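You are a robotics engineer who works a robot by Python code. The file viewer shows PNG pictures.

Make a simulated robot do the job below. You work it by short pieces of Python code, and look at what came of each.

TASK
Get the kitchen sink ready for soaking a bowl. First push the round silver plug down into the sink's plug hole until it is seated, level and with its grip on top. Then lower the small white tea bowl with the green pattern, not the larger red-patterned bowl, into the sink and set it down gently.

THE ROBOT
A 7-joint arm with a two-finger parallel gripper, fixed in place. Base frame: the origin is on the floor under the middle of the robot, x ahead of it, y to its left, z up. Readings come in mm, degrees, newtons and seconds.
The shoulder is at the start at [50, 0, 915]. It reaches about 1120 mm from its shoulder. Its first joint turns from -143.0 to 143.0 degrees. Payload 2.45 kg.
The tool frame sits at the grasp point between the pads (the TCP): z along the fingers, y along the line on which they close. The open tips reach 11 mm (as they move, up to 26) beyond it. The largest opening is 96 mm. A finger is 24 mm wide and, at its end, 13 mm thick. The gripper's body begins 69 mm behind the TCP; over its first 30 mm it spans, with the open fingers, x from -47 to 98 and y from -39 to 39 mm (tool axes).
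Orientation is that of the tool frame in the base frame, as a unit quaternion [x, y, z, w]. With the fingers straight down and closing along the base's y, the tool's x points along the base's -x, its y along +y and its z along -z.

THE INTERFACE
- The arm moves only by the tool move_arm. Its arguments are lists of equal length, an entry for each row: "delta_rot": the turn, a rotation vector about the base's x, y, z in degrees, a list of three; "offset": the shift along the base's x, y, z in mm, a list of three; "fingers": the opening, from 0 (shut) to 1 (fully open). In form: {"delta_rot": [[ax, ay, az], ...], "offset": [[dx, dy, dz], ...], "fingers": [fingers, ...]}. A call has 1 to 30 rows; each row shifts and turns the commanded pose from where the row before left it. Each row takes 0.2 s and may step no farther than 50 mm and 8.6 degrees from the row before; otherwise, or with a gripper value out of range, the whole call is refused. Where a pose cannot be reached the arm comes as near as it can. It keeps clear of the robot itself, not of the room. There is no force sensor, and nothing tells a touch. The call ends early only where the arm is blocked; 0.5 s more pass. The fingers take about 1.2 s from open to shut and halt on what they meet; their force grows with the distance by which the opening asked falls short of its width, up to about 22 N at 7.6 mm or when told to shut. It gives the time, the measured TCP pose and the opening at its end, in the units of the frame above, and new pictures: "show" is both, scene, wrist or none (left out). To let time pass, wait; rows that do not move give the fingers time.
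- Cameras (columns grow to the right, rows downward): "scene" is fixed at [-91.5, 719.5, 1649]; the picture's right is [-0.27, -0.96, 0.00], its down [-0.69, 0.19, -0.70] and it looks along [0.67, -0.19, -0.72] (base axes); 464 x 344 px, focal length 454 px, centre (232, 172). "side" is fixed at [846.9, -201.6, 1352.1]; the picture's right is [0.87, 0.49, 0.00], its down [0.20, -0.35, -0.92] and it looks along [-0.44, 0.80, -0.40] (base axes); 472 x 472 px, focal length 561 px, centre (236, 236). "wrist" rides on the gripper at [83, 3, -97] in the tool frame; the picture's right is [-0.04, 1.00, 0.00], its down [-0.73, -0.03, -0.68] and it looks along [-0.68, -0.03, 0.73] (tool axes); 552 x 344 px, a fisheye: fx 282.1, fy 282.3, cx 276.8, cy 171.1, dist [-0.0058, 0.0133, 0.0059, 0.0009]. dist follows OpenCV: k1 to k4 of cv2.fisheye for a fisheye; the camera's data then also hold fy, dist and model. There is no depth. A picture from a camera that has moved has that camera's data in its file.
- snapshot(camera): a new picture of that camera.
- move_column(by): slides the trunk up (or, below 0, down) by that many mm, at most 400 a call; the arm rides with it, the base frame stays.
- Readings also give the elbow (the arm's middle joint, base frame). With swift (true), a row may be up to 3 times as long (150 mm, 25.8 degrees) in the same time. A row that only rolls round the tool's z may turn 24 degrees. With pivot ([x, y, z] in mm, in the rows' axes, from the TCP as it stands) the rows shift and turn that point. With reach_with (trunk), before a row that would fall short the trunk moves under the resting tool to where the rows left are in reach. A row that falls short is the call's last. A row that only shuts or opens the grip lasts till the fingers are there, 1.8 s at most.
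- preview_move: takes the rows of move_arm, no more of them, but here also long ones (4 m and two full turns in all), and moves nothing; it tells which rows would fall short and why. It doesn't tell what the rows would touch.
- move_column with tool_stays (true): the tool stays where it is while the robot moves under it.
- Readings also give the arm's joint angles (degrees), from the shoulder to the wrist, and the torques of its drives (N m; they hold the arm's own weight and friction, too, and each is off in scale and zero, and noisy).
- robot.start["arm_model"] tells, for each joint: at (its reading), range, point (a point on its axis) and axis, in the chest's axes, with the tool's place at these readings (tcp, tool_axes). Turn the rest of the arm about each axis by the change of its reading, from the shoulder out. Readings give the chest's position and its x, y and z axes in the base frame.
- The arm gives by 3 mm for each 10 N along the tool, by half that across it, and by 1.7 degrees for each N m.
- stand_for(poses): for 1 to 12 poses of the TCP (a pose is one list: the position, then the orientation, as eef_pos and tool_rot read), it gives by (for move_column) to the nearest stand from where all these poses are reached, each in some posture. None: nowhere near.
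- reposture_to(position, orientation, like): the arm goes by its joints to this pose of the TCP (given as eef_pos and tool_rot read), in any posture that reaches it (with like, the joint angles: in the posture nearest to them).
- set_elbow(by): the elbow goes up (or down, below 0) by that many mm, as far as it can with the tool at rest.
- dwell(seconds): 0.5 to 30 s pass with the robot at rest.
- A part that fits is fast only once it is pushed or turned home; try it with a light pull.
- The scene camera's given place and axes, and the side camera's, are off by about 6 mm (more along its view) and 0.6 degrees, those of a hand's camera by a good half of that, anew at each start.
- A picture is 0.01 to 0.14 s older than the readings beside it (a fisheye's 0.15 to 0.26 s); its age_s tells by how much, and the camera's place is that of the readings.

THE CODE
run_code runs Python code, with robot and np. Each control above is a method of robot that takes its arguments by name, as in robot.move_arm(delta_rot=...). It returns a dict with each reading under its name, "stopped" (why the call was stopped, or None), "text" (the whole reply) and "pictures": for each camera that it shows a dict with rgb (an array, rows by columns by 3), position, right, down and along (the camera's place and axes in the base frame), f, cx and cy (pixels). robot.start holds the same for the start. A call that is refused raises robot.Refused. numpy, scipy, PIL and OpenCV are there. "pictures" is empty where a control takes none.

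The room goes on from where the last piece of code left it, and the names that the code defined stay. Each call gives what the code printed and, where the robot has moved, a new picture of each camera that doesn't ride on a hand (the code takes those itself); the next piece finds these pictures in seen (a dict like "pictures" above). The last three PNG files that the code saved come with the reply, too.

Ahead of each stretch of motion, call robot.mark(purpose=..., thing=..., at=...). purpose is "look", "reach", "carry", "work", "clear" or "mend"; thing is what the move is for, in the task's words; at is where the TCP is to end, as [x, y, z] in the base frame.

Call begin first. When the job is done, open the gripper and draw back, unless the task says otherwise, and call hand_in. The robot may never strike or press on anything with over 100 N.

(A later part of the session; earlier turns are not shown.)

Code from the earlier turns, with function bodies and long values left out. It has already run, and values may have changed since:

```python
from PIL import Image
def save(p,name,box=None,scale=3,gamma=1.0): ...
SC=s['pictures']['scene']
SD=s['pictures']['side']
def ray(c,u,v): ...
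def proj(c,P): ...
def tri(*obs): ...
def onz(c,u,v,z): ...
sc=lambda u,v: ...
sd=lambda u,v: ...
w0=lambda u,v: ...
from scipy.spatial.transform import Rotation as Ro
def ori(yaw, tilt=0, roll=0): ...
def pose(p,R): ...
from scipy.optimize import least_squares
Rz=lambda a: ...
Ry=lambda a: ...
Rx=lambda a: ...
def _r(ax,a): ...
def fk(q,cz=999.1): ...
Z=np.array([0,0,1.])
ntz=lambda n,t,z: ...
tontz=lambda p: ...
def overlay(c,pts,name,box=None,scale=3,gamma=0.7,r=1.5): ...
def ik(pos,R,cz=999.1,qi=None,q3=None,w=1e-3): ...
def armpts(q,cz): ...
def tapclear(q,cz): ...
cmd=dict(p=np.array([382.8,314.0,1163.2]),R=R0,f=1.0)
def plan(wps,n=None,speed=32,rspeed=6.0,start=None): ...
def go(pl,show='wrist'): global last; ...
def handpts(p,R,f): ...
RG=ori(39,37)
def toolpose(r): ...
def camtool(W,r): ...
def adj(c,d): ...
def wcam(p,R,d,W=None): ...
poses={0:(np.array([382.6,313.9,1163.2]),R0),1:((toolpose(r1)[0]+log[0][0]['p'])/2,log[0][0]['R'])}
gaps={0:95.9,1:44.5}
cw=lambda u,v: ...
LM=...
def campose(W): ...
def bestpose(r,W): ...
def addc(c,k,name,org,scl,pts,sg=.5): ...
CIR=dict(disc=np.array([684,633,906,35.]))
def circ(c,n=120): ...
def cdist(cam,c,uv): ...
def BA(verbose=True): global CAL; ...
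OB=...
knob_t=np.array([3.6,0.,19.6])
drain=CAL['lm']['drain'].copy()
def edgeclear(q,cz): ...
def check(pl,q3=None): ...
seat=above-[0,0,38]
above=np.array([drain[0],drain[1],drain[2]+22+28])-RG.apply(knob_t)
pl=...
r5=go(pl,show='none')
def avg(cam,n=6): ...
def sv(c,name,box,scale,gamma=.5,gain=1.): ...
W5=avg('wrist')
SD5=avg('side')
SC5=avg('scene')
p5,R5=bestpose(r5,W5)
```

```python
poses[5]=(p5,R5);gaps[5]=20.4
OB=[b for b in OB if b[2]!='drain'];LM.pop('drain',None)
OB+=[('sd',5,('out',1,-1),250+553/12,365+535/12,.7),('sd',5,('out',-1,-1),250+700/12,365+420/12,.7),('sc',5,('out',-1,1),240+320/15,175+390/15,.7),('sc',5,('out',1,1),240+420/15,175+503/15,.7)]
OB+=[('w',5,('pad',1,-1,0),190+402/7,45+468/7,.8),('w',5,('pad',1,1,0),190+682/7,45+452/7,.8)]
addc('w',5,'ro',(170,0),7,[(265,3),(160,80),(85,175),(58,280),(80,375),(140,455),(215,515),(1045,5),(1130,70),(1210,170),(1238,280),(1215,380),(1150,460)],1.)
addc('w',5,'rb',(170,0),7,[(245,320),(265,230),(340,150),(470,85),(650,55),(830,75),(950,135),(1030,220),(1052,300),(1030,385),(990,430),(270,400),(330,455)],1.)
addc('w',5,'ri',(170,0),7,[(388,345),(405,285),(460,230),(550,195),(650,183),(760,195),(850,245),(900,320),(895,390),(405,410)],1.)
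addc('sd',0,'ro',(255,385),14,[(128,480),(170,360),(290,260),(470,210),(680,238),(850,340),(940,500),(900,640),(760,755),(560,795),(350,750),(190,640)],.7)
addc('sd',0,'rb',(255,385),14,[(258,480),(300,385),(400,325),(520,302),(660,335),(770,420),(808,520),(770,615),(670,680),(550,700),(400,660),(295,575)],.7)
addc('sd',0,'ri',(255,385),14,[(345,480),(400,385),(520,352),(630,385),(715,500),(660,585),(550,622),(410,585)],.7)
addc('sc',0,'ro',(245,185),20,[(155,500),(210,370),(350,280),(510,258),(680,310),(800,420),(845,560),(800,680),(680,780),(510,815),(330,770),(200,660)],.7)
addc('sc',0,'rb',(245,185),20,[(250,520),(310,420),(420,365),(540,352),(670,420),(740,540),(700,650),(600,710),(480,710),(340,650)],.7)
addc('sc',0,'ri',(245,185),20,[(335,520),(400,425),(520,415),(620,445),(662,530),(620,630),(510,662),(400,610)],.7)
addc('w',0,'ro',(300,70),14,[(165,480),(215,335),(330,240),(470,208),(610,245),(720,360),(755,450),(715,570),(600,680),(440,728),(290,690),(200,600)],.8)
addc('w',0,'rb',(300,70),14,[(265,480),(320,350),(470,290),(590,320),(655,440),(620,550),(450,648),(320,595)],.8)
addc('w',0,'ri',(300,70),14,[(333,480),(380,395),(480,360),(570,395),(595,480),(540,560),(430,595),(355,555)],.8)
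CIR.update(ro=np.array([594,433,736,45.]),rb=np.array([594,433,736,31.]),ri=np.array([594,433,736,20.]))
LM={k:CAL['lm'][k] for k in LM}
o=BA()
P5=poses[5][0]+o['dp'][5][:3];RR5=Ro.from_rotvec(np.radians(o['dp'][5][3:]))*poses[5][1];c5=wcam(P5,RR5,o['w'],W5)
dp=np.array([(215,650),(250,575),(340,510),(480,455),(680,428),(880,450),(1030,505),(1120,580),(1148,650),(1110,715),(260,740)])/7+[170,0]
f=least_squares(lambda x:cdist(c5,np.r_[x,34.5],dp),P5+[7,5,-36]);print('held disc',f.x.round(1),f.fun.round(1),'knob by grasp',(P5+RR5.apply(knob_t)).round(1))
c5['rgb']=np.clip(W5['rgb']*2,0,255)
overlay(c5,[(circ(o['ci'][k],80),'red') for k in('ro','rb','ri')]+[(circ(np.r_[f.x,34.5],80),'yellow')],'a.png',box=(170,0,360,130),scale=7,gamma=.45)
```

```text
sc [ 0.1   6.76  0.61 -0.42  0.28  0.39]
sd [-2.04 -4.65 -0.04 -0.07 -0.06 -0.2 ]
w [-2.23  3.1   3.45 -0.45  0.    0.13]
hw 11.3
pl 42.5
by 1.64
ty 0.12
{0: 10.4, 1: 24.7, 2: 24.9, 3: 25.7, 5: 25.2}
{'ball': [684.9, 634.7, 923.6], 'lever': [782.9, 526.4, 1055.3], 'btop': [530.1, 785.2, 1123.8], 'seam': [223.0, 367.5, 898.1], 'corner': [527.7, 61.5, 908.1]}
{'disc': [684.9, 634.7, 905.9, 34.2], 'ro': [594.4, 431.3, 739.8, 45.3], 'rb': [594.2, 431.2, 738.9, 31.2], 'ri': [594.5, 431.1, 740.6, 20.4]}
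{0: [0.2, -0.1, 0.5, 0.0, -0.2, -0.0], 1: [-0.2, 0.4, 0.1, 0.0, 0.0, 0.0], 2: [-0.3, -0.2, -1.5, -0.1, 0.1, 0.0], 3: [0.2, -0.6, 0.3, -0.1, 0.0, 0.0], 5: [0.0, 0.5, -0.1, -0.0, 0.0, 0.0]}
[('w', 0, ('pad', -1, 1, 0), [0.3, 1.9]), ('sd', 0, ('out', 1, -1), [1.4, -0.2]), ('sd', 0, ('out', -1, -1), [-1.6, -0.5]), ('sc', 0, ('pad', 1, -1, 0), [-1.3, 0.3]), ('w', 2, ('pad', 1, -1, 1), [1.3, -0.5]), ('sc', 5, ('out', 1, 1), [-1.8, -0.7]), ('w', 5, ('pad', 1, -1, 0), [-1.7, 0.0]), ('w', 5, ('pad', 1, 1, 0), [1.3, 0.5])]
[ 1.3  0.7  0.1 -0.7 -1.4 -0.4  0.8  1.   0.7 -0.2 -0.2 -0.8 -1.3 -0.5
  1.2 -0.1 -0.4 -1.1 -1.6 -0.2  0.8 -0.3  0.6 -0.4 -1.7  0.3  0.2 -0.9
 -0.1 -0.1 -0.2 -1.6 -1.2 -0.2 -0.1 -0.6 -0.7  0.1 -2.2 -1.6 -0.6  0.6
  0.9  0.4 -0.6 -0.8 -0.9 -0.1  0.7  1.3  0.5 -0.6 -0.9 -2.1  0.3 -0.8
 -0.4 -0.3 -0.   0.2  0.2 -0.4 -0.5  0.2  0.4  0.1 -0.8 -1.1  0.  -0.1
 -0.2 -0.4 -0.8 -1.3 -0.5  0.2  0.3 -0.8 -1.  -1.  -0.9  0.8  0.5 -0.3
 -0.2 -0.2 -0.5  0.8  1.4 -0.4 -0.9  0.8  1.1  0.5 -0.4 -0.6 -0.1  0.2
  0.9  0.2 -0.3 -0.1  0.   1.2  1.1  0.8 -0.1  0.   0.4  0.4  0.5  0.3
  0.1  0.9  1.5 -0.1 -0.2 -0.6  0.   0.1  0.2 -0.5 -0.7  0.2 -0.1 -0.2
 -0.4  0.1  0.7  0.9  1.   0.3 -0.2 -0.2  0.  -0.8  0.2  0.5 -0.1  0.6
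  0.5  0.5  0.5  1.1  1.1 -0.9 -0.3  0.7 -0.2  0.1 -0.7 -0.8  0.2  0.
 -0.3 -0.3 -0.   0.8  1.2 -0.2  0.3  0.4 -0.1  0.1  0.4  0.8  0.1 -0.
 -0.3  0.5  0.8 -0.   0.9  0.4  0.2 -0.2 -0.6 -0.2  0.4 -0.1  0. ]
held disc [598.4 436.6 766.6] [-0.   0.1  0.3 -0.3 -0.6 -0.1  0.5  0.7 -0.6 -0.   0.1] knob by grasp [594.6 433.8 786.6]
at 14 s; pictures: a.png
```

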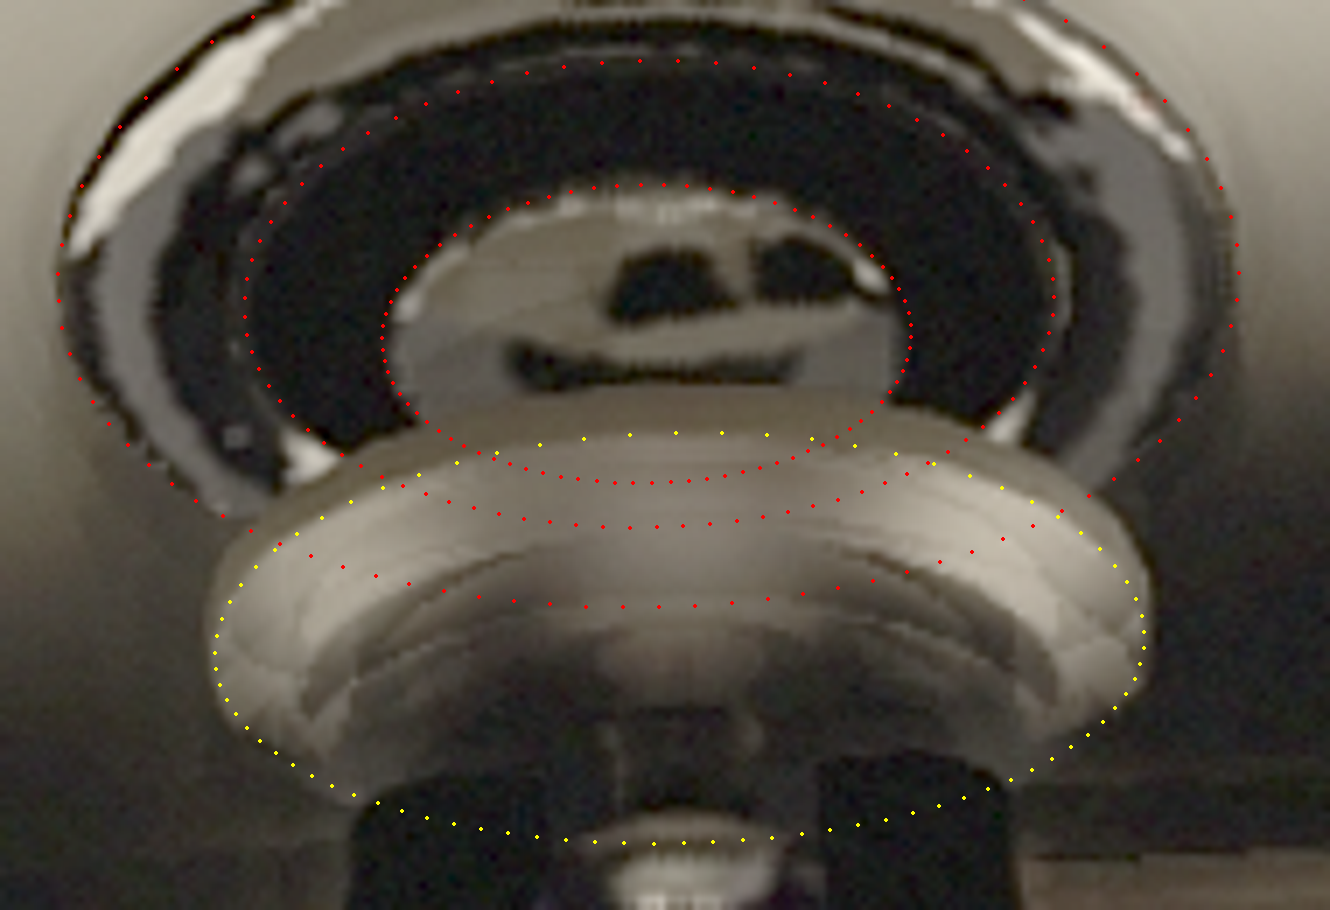

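```python
kb=P5+RR5.apply(knob_t);dA=np.r_[kb[:2],kb[2]-17.7,34.2];dB=np.r_[f.x,34.5]
for C,C0,d,box,scl,nm in((SD5,SD,o['sd'],(260,385,330,450),16,'a.png'),(SC5,SC,o['sc'],(245,185,295,230),22,'b.png')):
    c=adj(C0,d);a=C['rgb'];lo,hi=(8,75);c['rgb']=np.clip((a-lo)/(hi-lo),0,1)*255
    overlay(c,[(circ(o['ci'][k],50),'red') for k in('ro','rb')]+[(circ(dA,50),'lime'),(circ(dB,50),'yellow')],nm,box=box,scale=scl,gamma=.8,r=2.5)
c=dict(c5);overlay(c,[(circ(dA,80),'lime'),(circ(dB,80),'yellow'),([kb],'lime')],'c.png',box=(170,30,360,160),scale=7,gamma=.45)
```

```text
at 14 s; pictures: a.png, b.png, c.png
```

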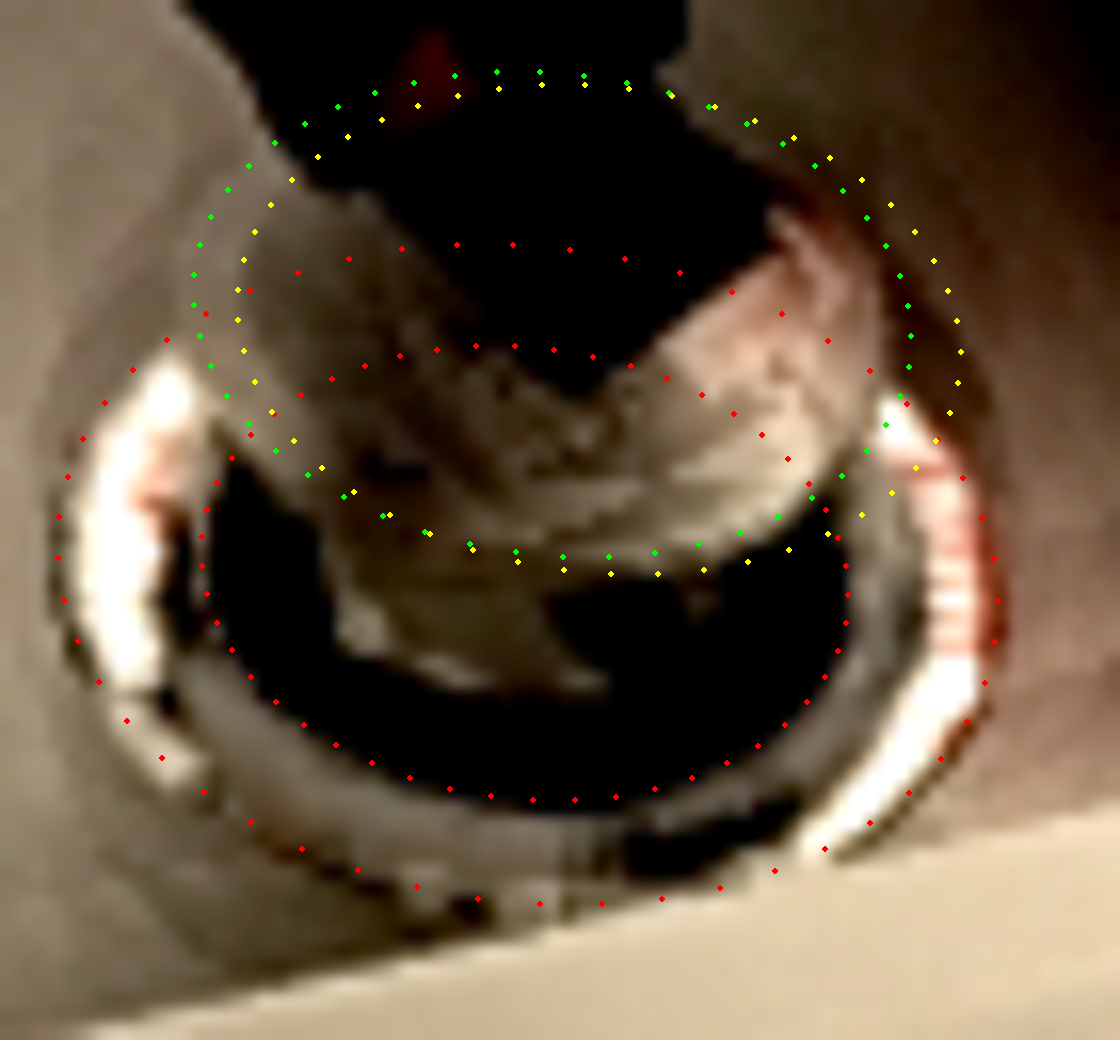

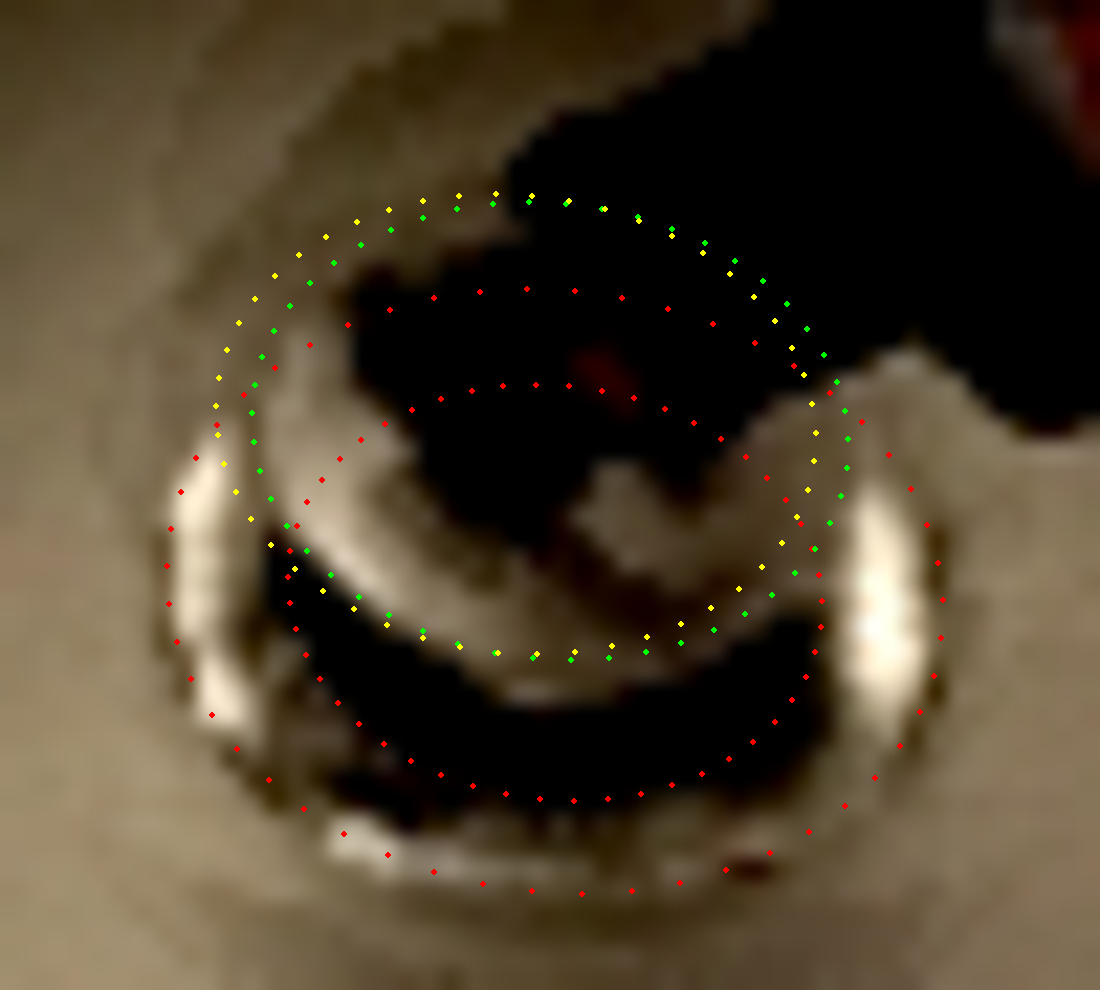

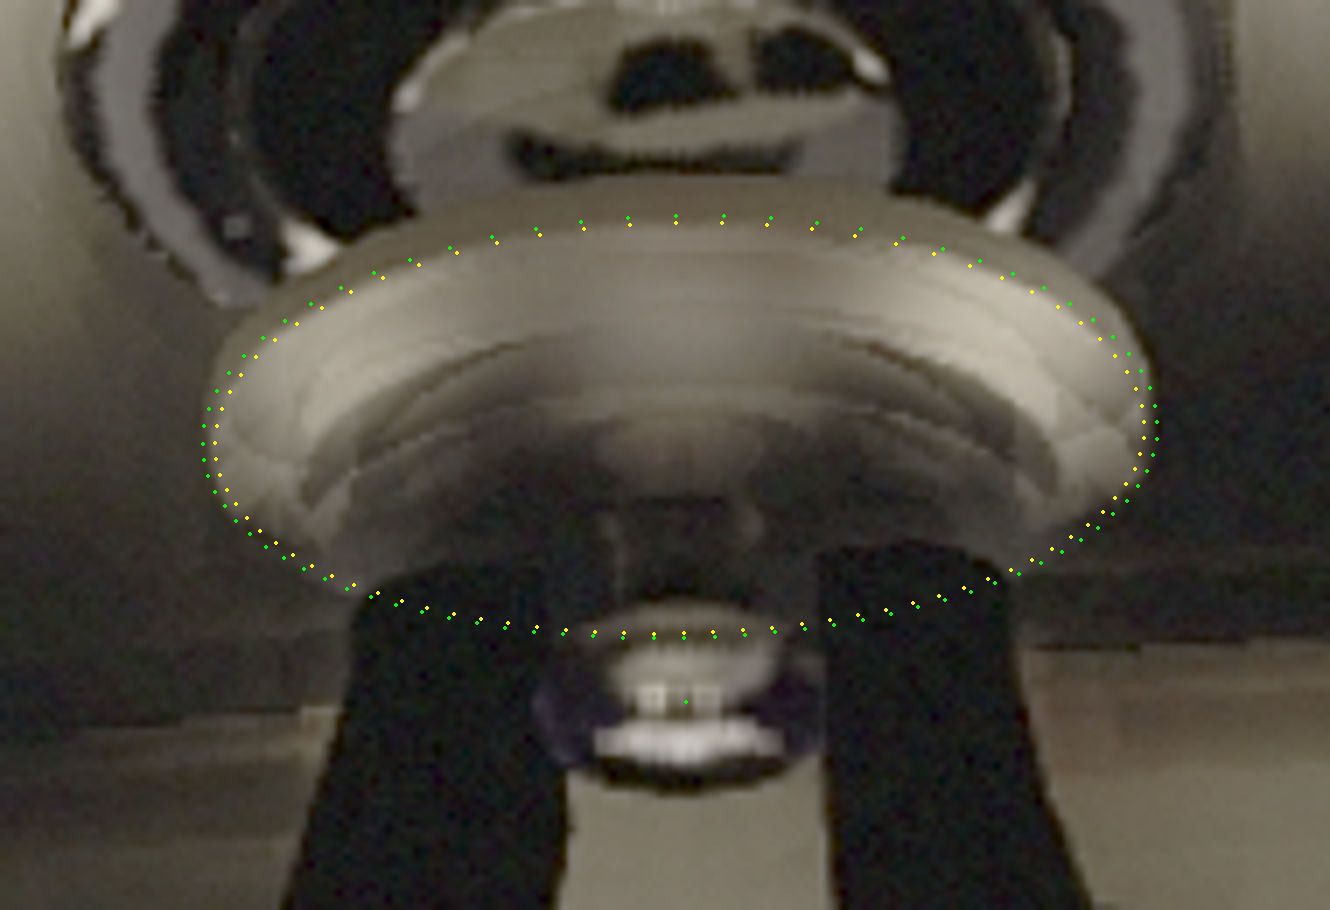

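```python
pl=plan([(cmd['p']+[1.15,-1.45,-19],RG,0)],n=5)
r6=go(pl,show='none');W6=avg('wrist');SD6=avg('side');SC6=avg('scene')
def views(r,W,SDk,SCk,shift=(0,0,0)):
    o=CAL;p,R=bestpose(r,W);kb=p+R.apply(knob_t)+shift;dA=np.r_[kb[:2],kb[2]-17.7,34.2];print('knob',kb.round(1))
    for C,C0,d,box,scl,nm in((SDk,SD,o['sd'],(260,385,330,450),16,'a.png'),(SCk,SC,o['sc'],(245,185,295,230),22,'b.png')):
        c=adj(C0,d);a=C['rgb'];lo,hi=(5,90);c['rgb']=np.clip((a-lo)/(hi-lo),0,1)*255
        overlay(c,[(circ(o['ci']['ro'],40),'red'),(circ(dA,40),'lime')],nm,box=box,scale=scl,gamma=.7,r=2)
    c=wcam(p,R,o['w'],W);c['rgb']=np.clip(W['rgb']*2,0,255)
    overlay(c,[(circ(dA,60),'lime'),(circ(o['ci']['ro'],60),'red'),([kb],'lime')],'c.png',box=(165,10,365,160),scale=6.5,gamma=.45)
views(r6,W6,SD6,SC6)
```

```text
time: 15.5
eef_pos: [587.7, 427.1, 786.2]
tool_rot: [-0.316, 0.894, 0.104, 0.299]
finger_gap: 20.4
joint angles: [-31.2, 18.5, -8.7, 24.2, -20.2, -3.6, 31.1]
joint torques: [-0.5, -19.42, 1.64, -4.25, 0.18, -1.01, 0.0]
elbow: [370.6, 279.5, 1188.1]
joints allow a turn about the tool's z of: [290.0, -290.0]
trunk travel left (down, up): [-575.0, 65.0]
chest position: [-1.2, 0.3, 1002.3]
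chest axes: [[1.0, 0.0, -0.0001], [0.0, 1.0, -0.0003], [0.0001, 0.0003, 1.0]]
cmd [588.3 426.3 785.5] err [-0.6  0.8  0.7] rot err [-0.18 -0.05 -0.12]
wrist 1.54
side 0.66
scene 0.66
knob [595.6 432.8 768.6]
at 15 s; pictures: scene, side, a.png, b.png, c.png
```

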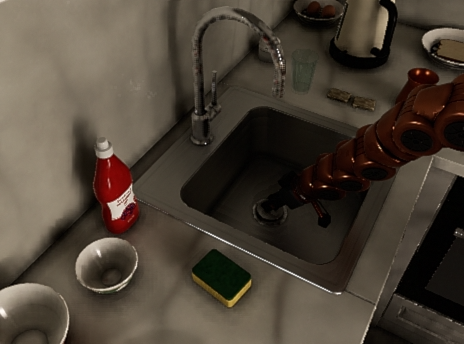

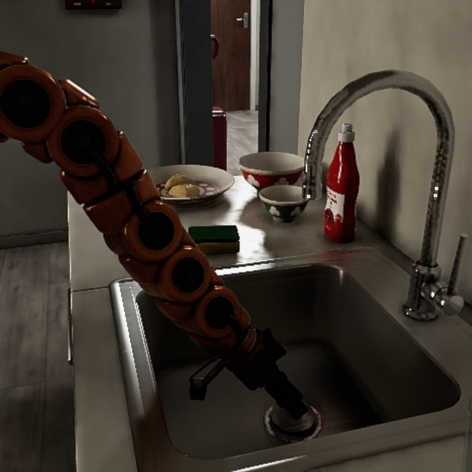

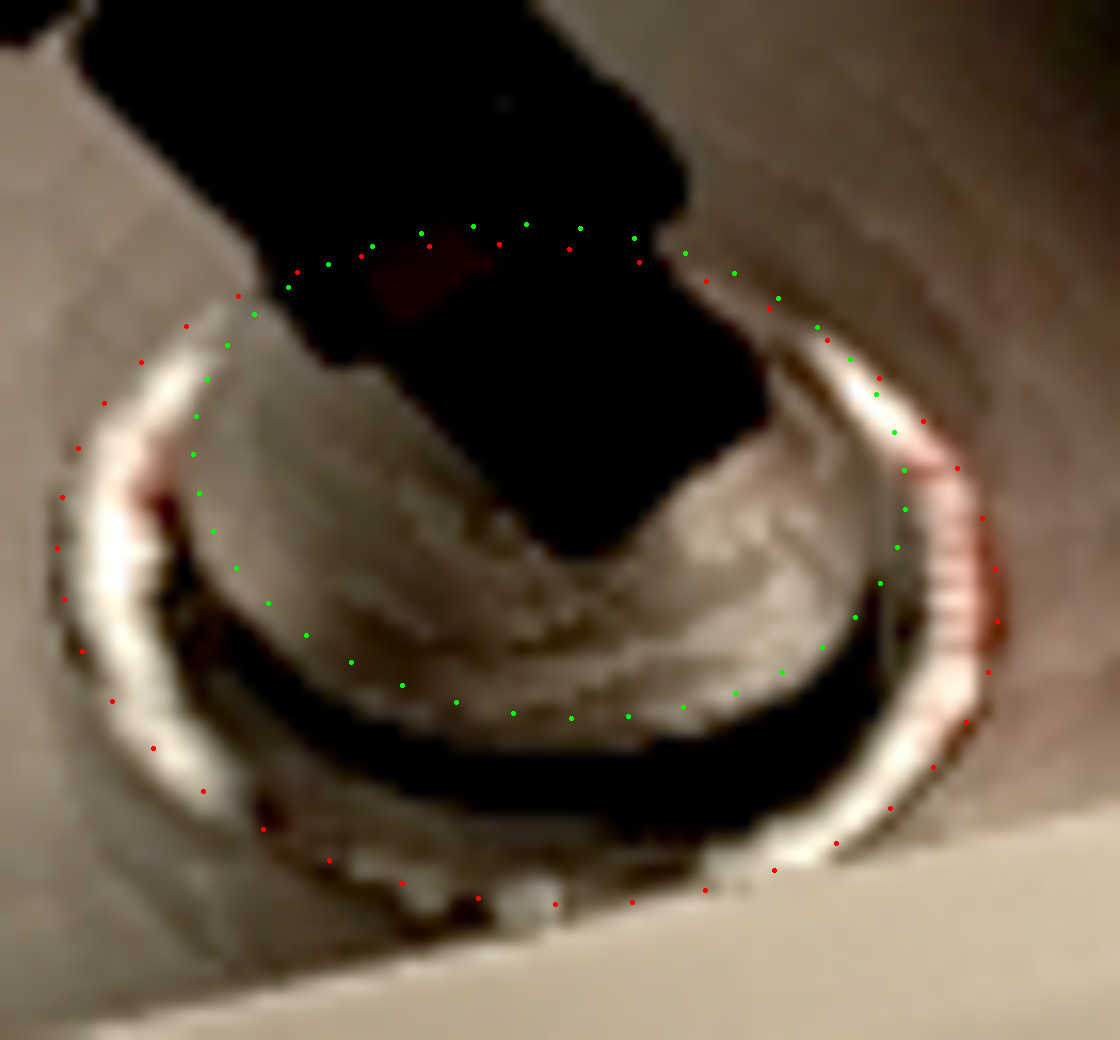

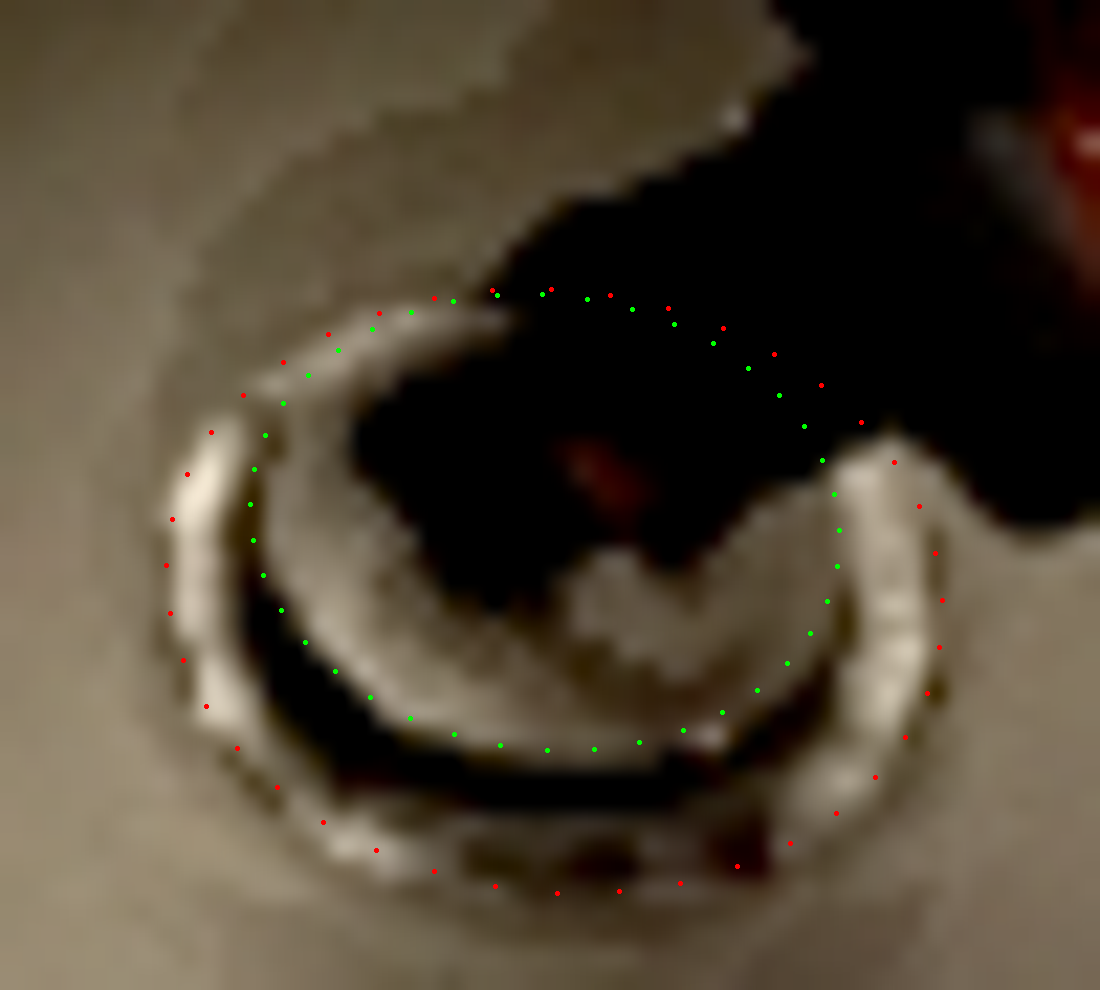

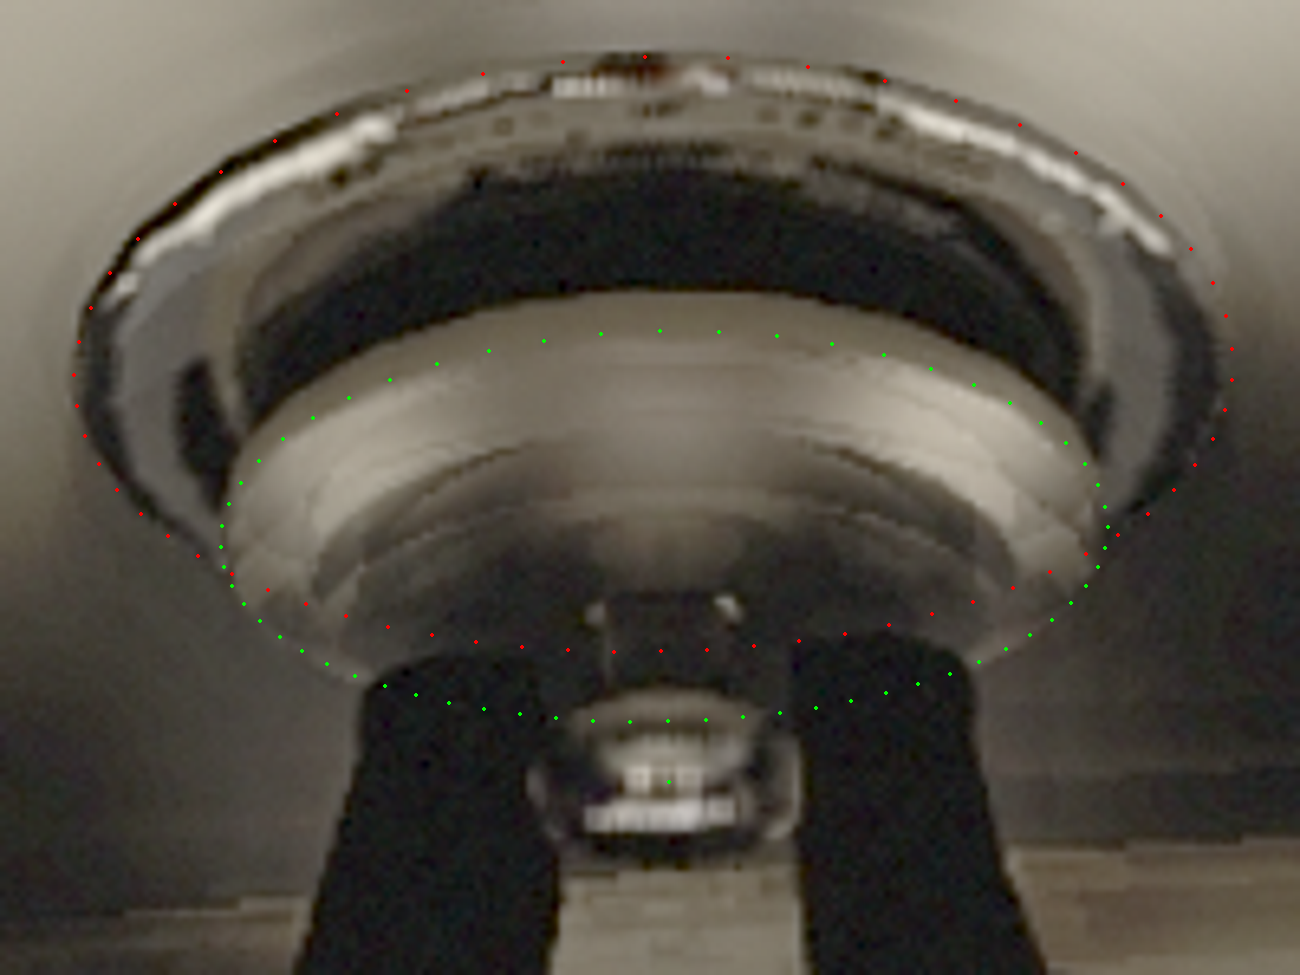

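```python
def jac(q,cz):
    p,R,_,_=fk(q,cz);J=np.zeros((6,7))
    for i in range(7):
        d=q.copy();d[i]+=.01;p2,R2,_,_=fk(d,cz);J[:3,i]=(p2-p)/1000/np.radians(.01);J[3:,i]=Ro.from_matrix(R2@R.T).as_rotvec()/np.radians(.01)
    return J
J=jac(np.array(r6['joint angles']),1002.3);print('torque per N up',J[2].round(2),(J[2]/[1,3,2,4,1,3,1]).round(2))
robot.mark(purpose='work',thing='round silver plug',at=(cmd['p']+[.8,-.4,-10]).round(1).tolist())
pl=plan([(cmd['p']+[.8,-.4,-10.5],RG,0)],n=6)
r7=go(pl,show='none');W7=avg('wrist');SD7=avg('side');SC7=avg('scene')
views(r7,W7,SD7,SC7)
```

```text
torque per N up [ 0.   -1.96  0.09 -1.37  0.02 -0.42  0.  ] [ 0.   -0.65  0.05 -0.34  0.02 -0.14  0.  ]
time: 16.7
eef_pos: [588.4, 426.1, 778.5]
tool_rot: [-0.315, 0.895, 0.104, 0.299]
finger_gap: 20.4
joint angles: [-30.3, 18.9, -9.6, 24.1, -19.1, -3.8, 31.1]
joint torques: [-0.19, -10.51, 0.97, 1.57, 0.2, 0.62, -0.01]
elbow: [374.4, 281.6, 1181.1]
joints allow a turn about the tool's z of: [290.0, -280.0]
trunk travel left (down, up): [-575.0, 65.0]
chest position: [-1.5, 0.1, 1002.4]
chest axes: [[1.0, 0.0, 0.0002], [0.0, 1.0, -0.0001], [-0.0002, 0.0001, 1.0]]
cmd [589.1 425.9 775. ] err [-0.7  0.2  3.5] rot err [-0.16 -0.   -0.26]
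wrist 1.0
side 0.66
scene 0.66
knob [596.  432.  760.3]
at 17 s; pictures: scene, side, a.png, b.png, c.png
```

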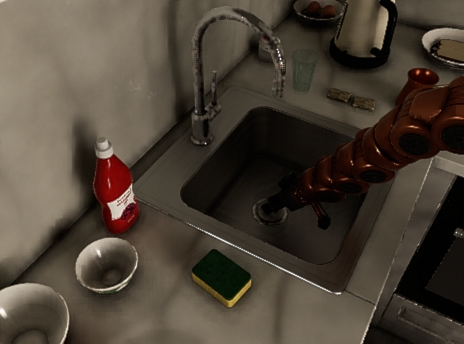

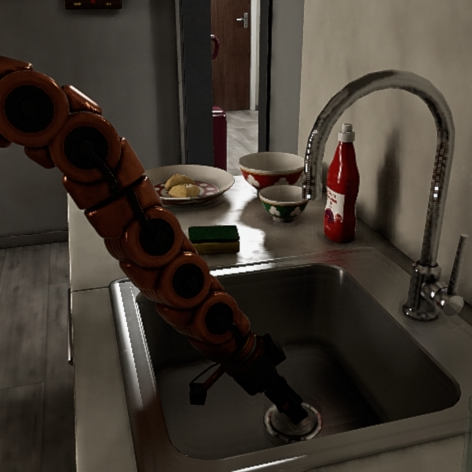

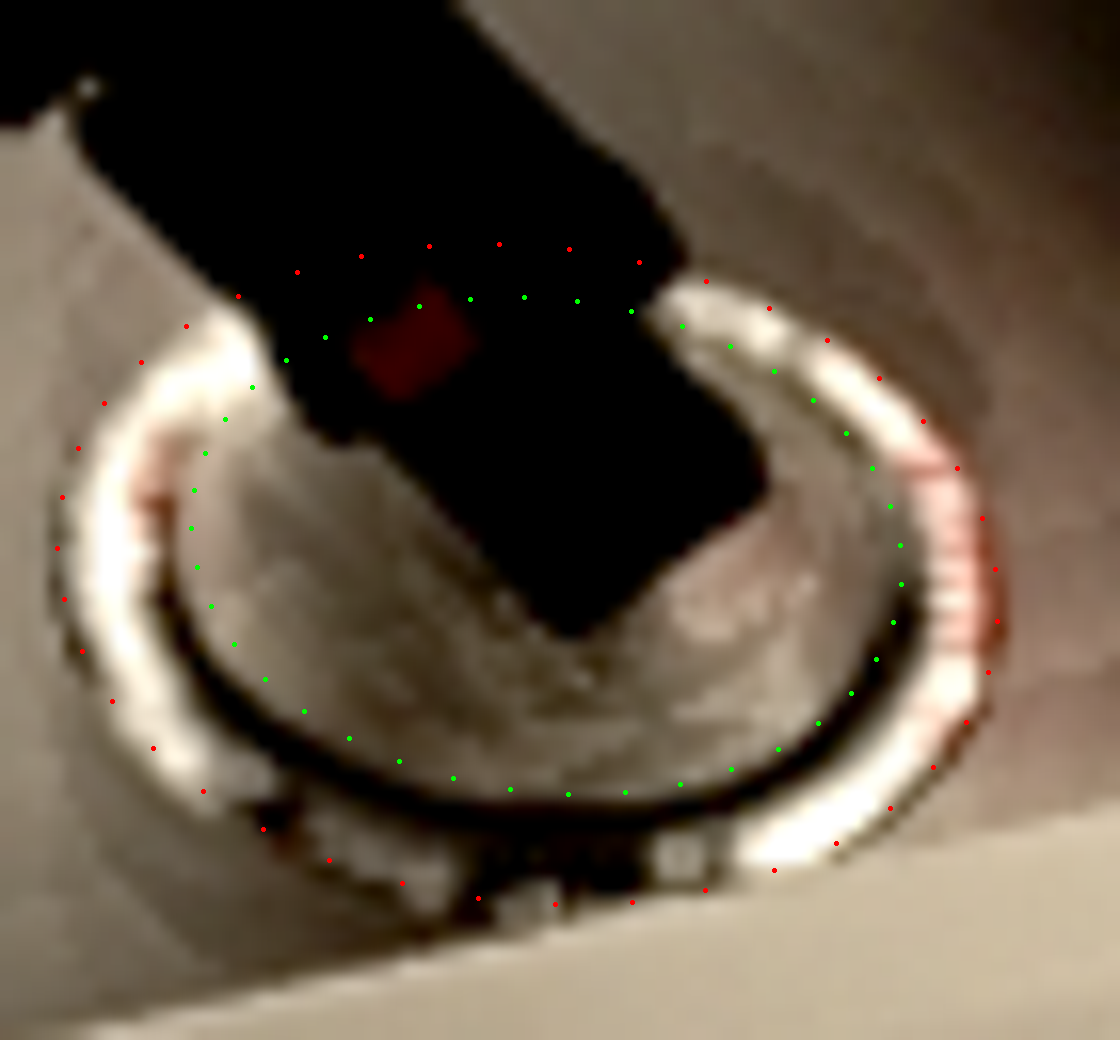

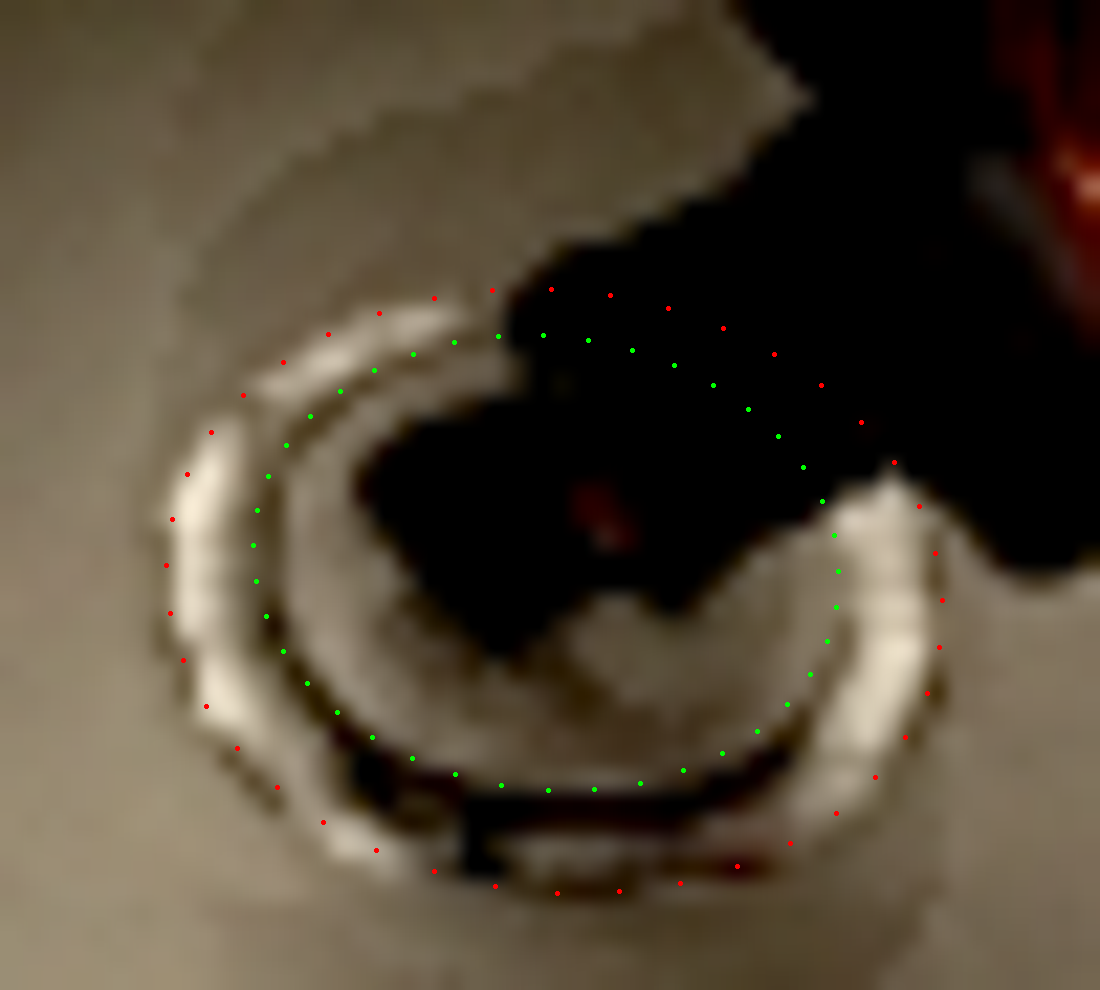

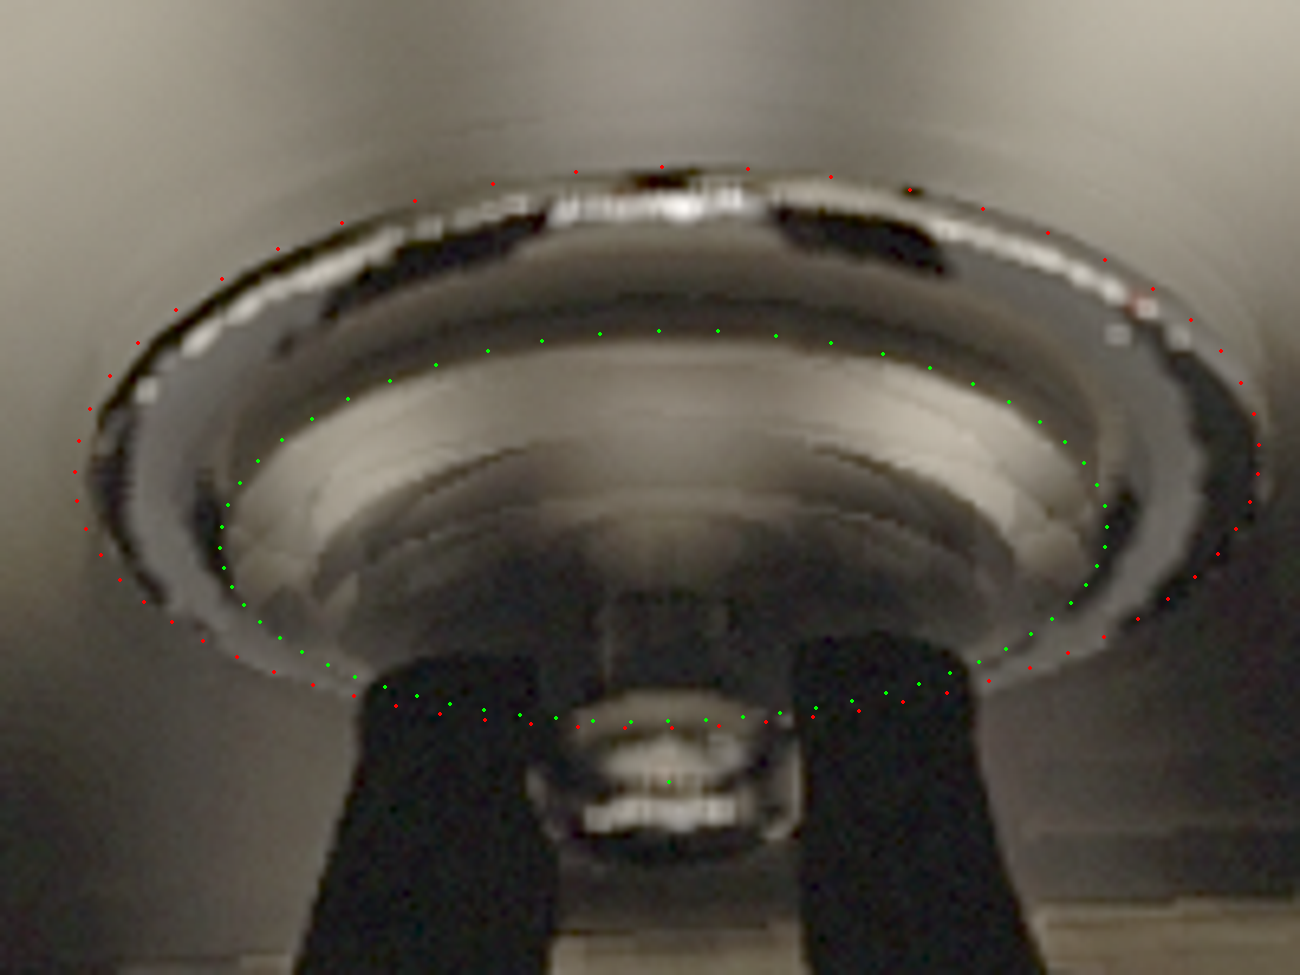

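```python
lat=RG.apply([0,1,0]);fw=np.cross(lat,Z)
print(lat,fw)
tgt=cmd['p']+0.6*lat+0.8*fw+[0,0,-4.2]
robot.mark(purpose='work',thing='round silver plug',at=tgt.round(1).tolist())
pl=plan([(tgt,RG,0)],n=4)
r8=go(pl,show='none');W8=avg('wrist');SD8=avg('side');SC8=avg('scene')
views(r8,W8,SD8,SC8)
```

```text
[-6.29320391e-01  7.77145961e-01  2.77555756e-17] [ 0.77714596  0.62932039 -0.        ]
time: 17.6
eef_pos: [588.4, 426.3, 778.4]
tool_rot: [-0.316, 0.894, 0.104, 0.301]
finger_gap: 20.4
joint angles: [-30.0, 18.9, -10.0, 24.0, -18.6, -3.9, 31.1]
joint torques: [-1.97, 5.3, 0.18, 8.86, -0.03, 1.83, 0.12]
elbow: [373.0, 282.9, 1181.7]
joints allow a turn about the tool's z of: [290.0, -280.0]
trunk travel left (down, up): [-575.0, 65.0]
chest position: [0.4, -0.1, 1002.8]
chest axes: [[1.0, -0.0002, 0.0005], [0.0002, 1.0, 0.0004], [-0.0005, -0.0004, 1.0]]
cmd [589.3 426.8 770.8] err [-0.9 -0.5  7.6] rot err [-0.11 -0.25 -0.15]
wrist 1.15
side 0.66
scene 0.66
knob [595.8 432.5 760.9]
at 18 s; pictures: scene, side, a.png, b.png, c.png
```

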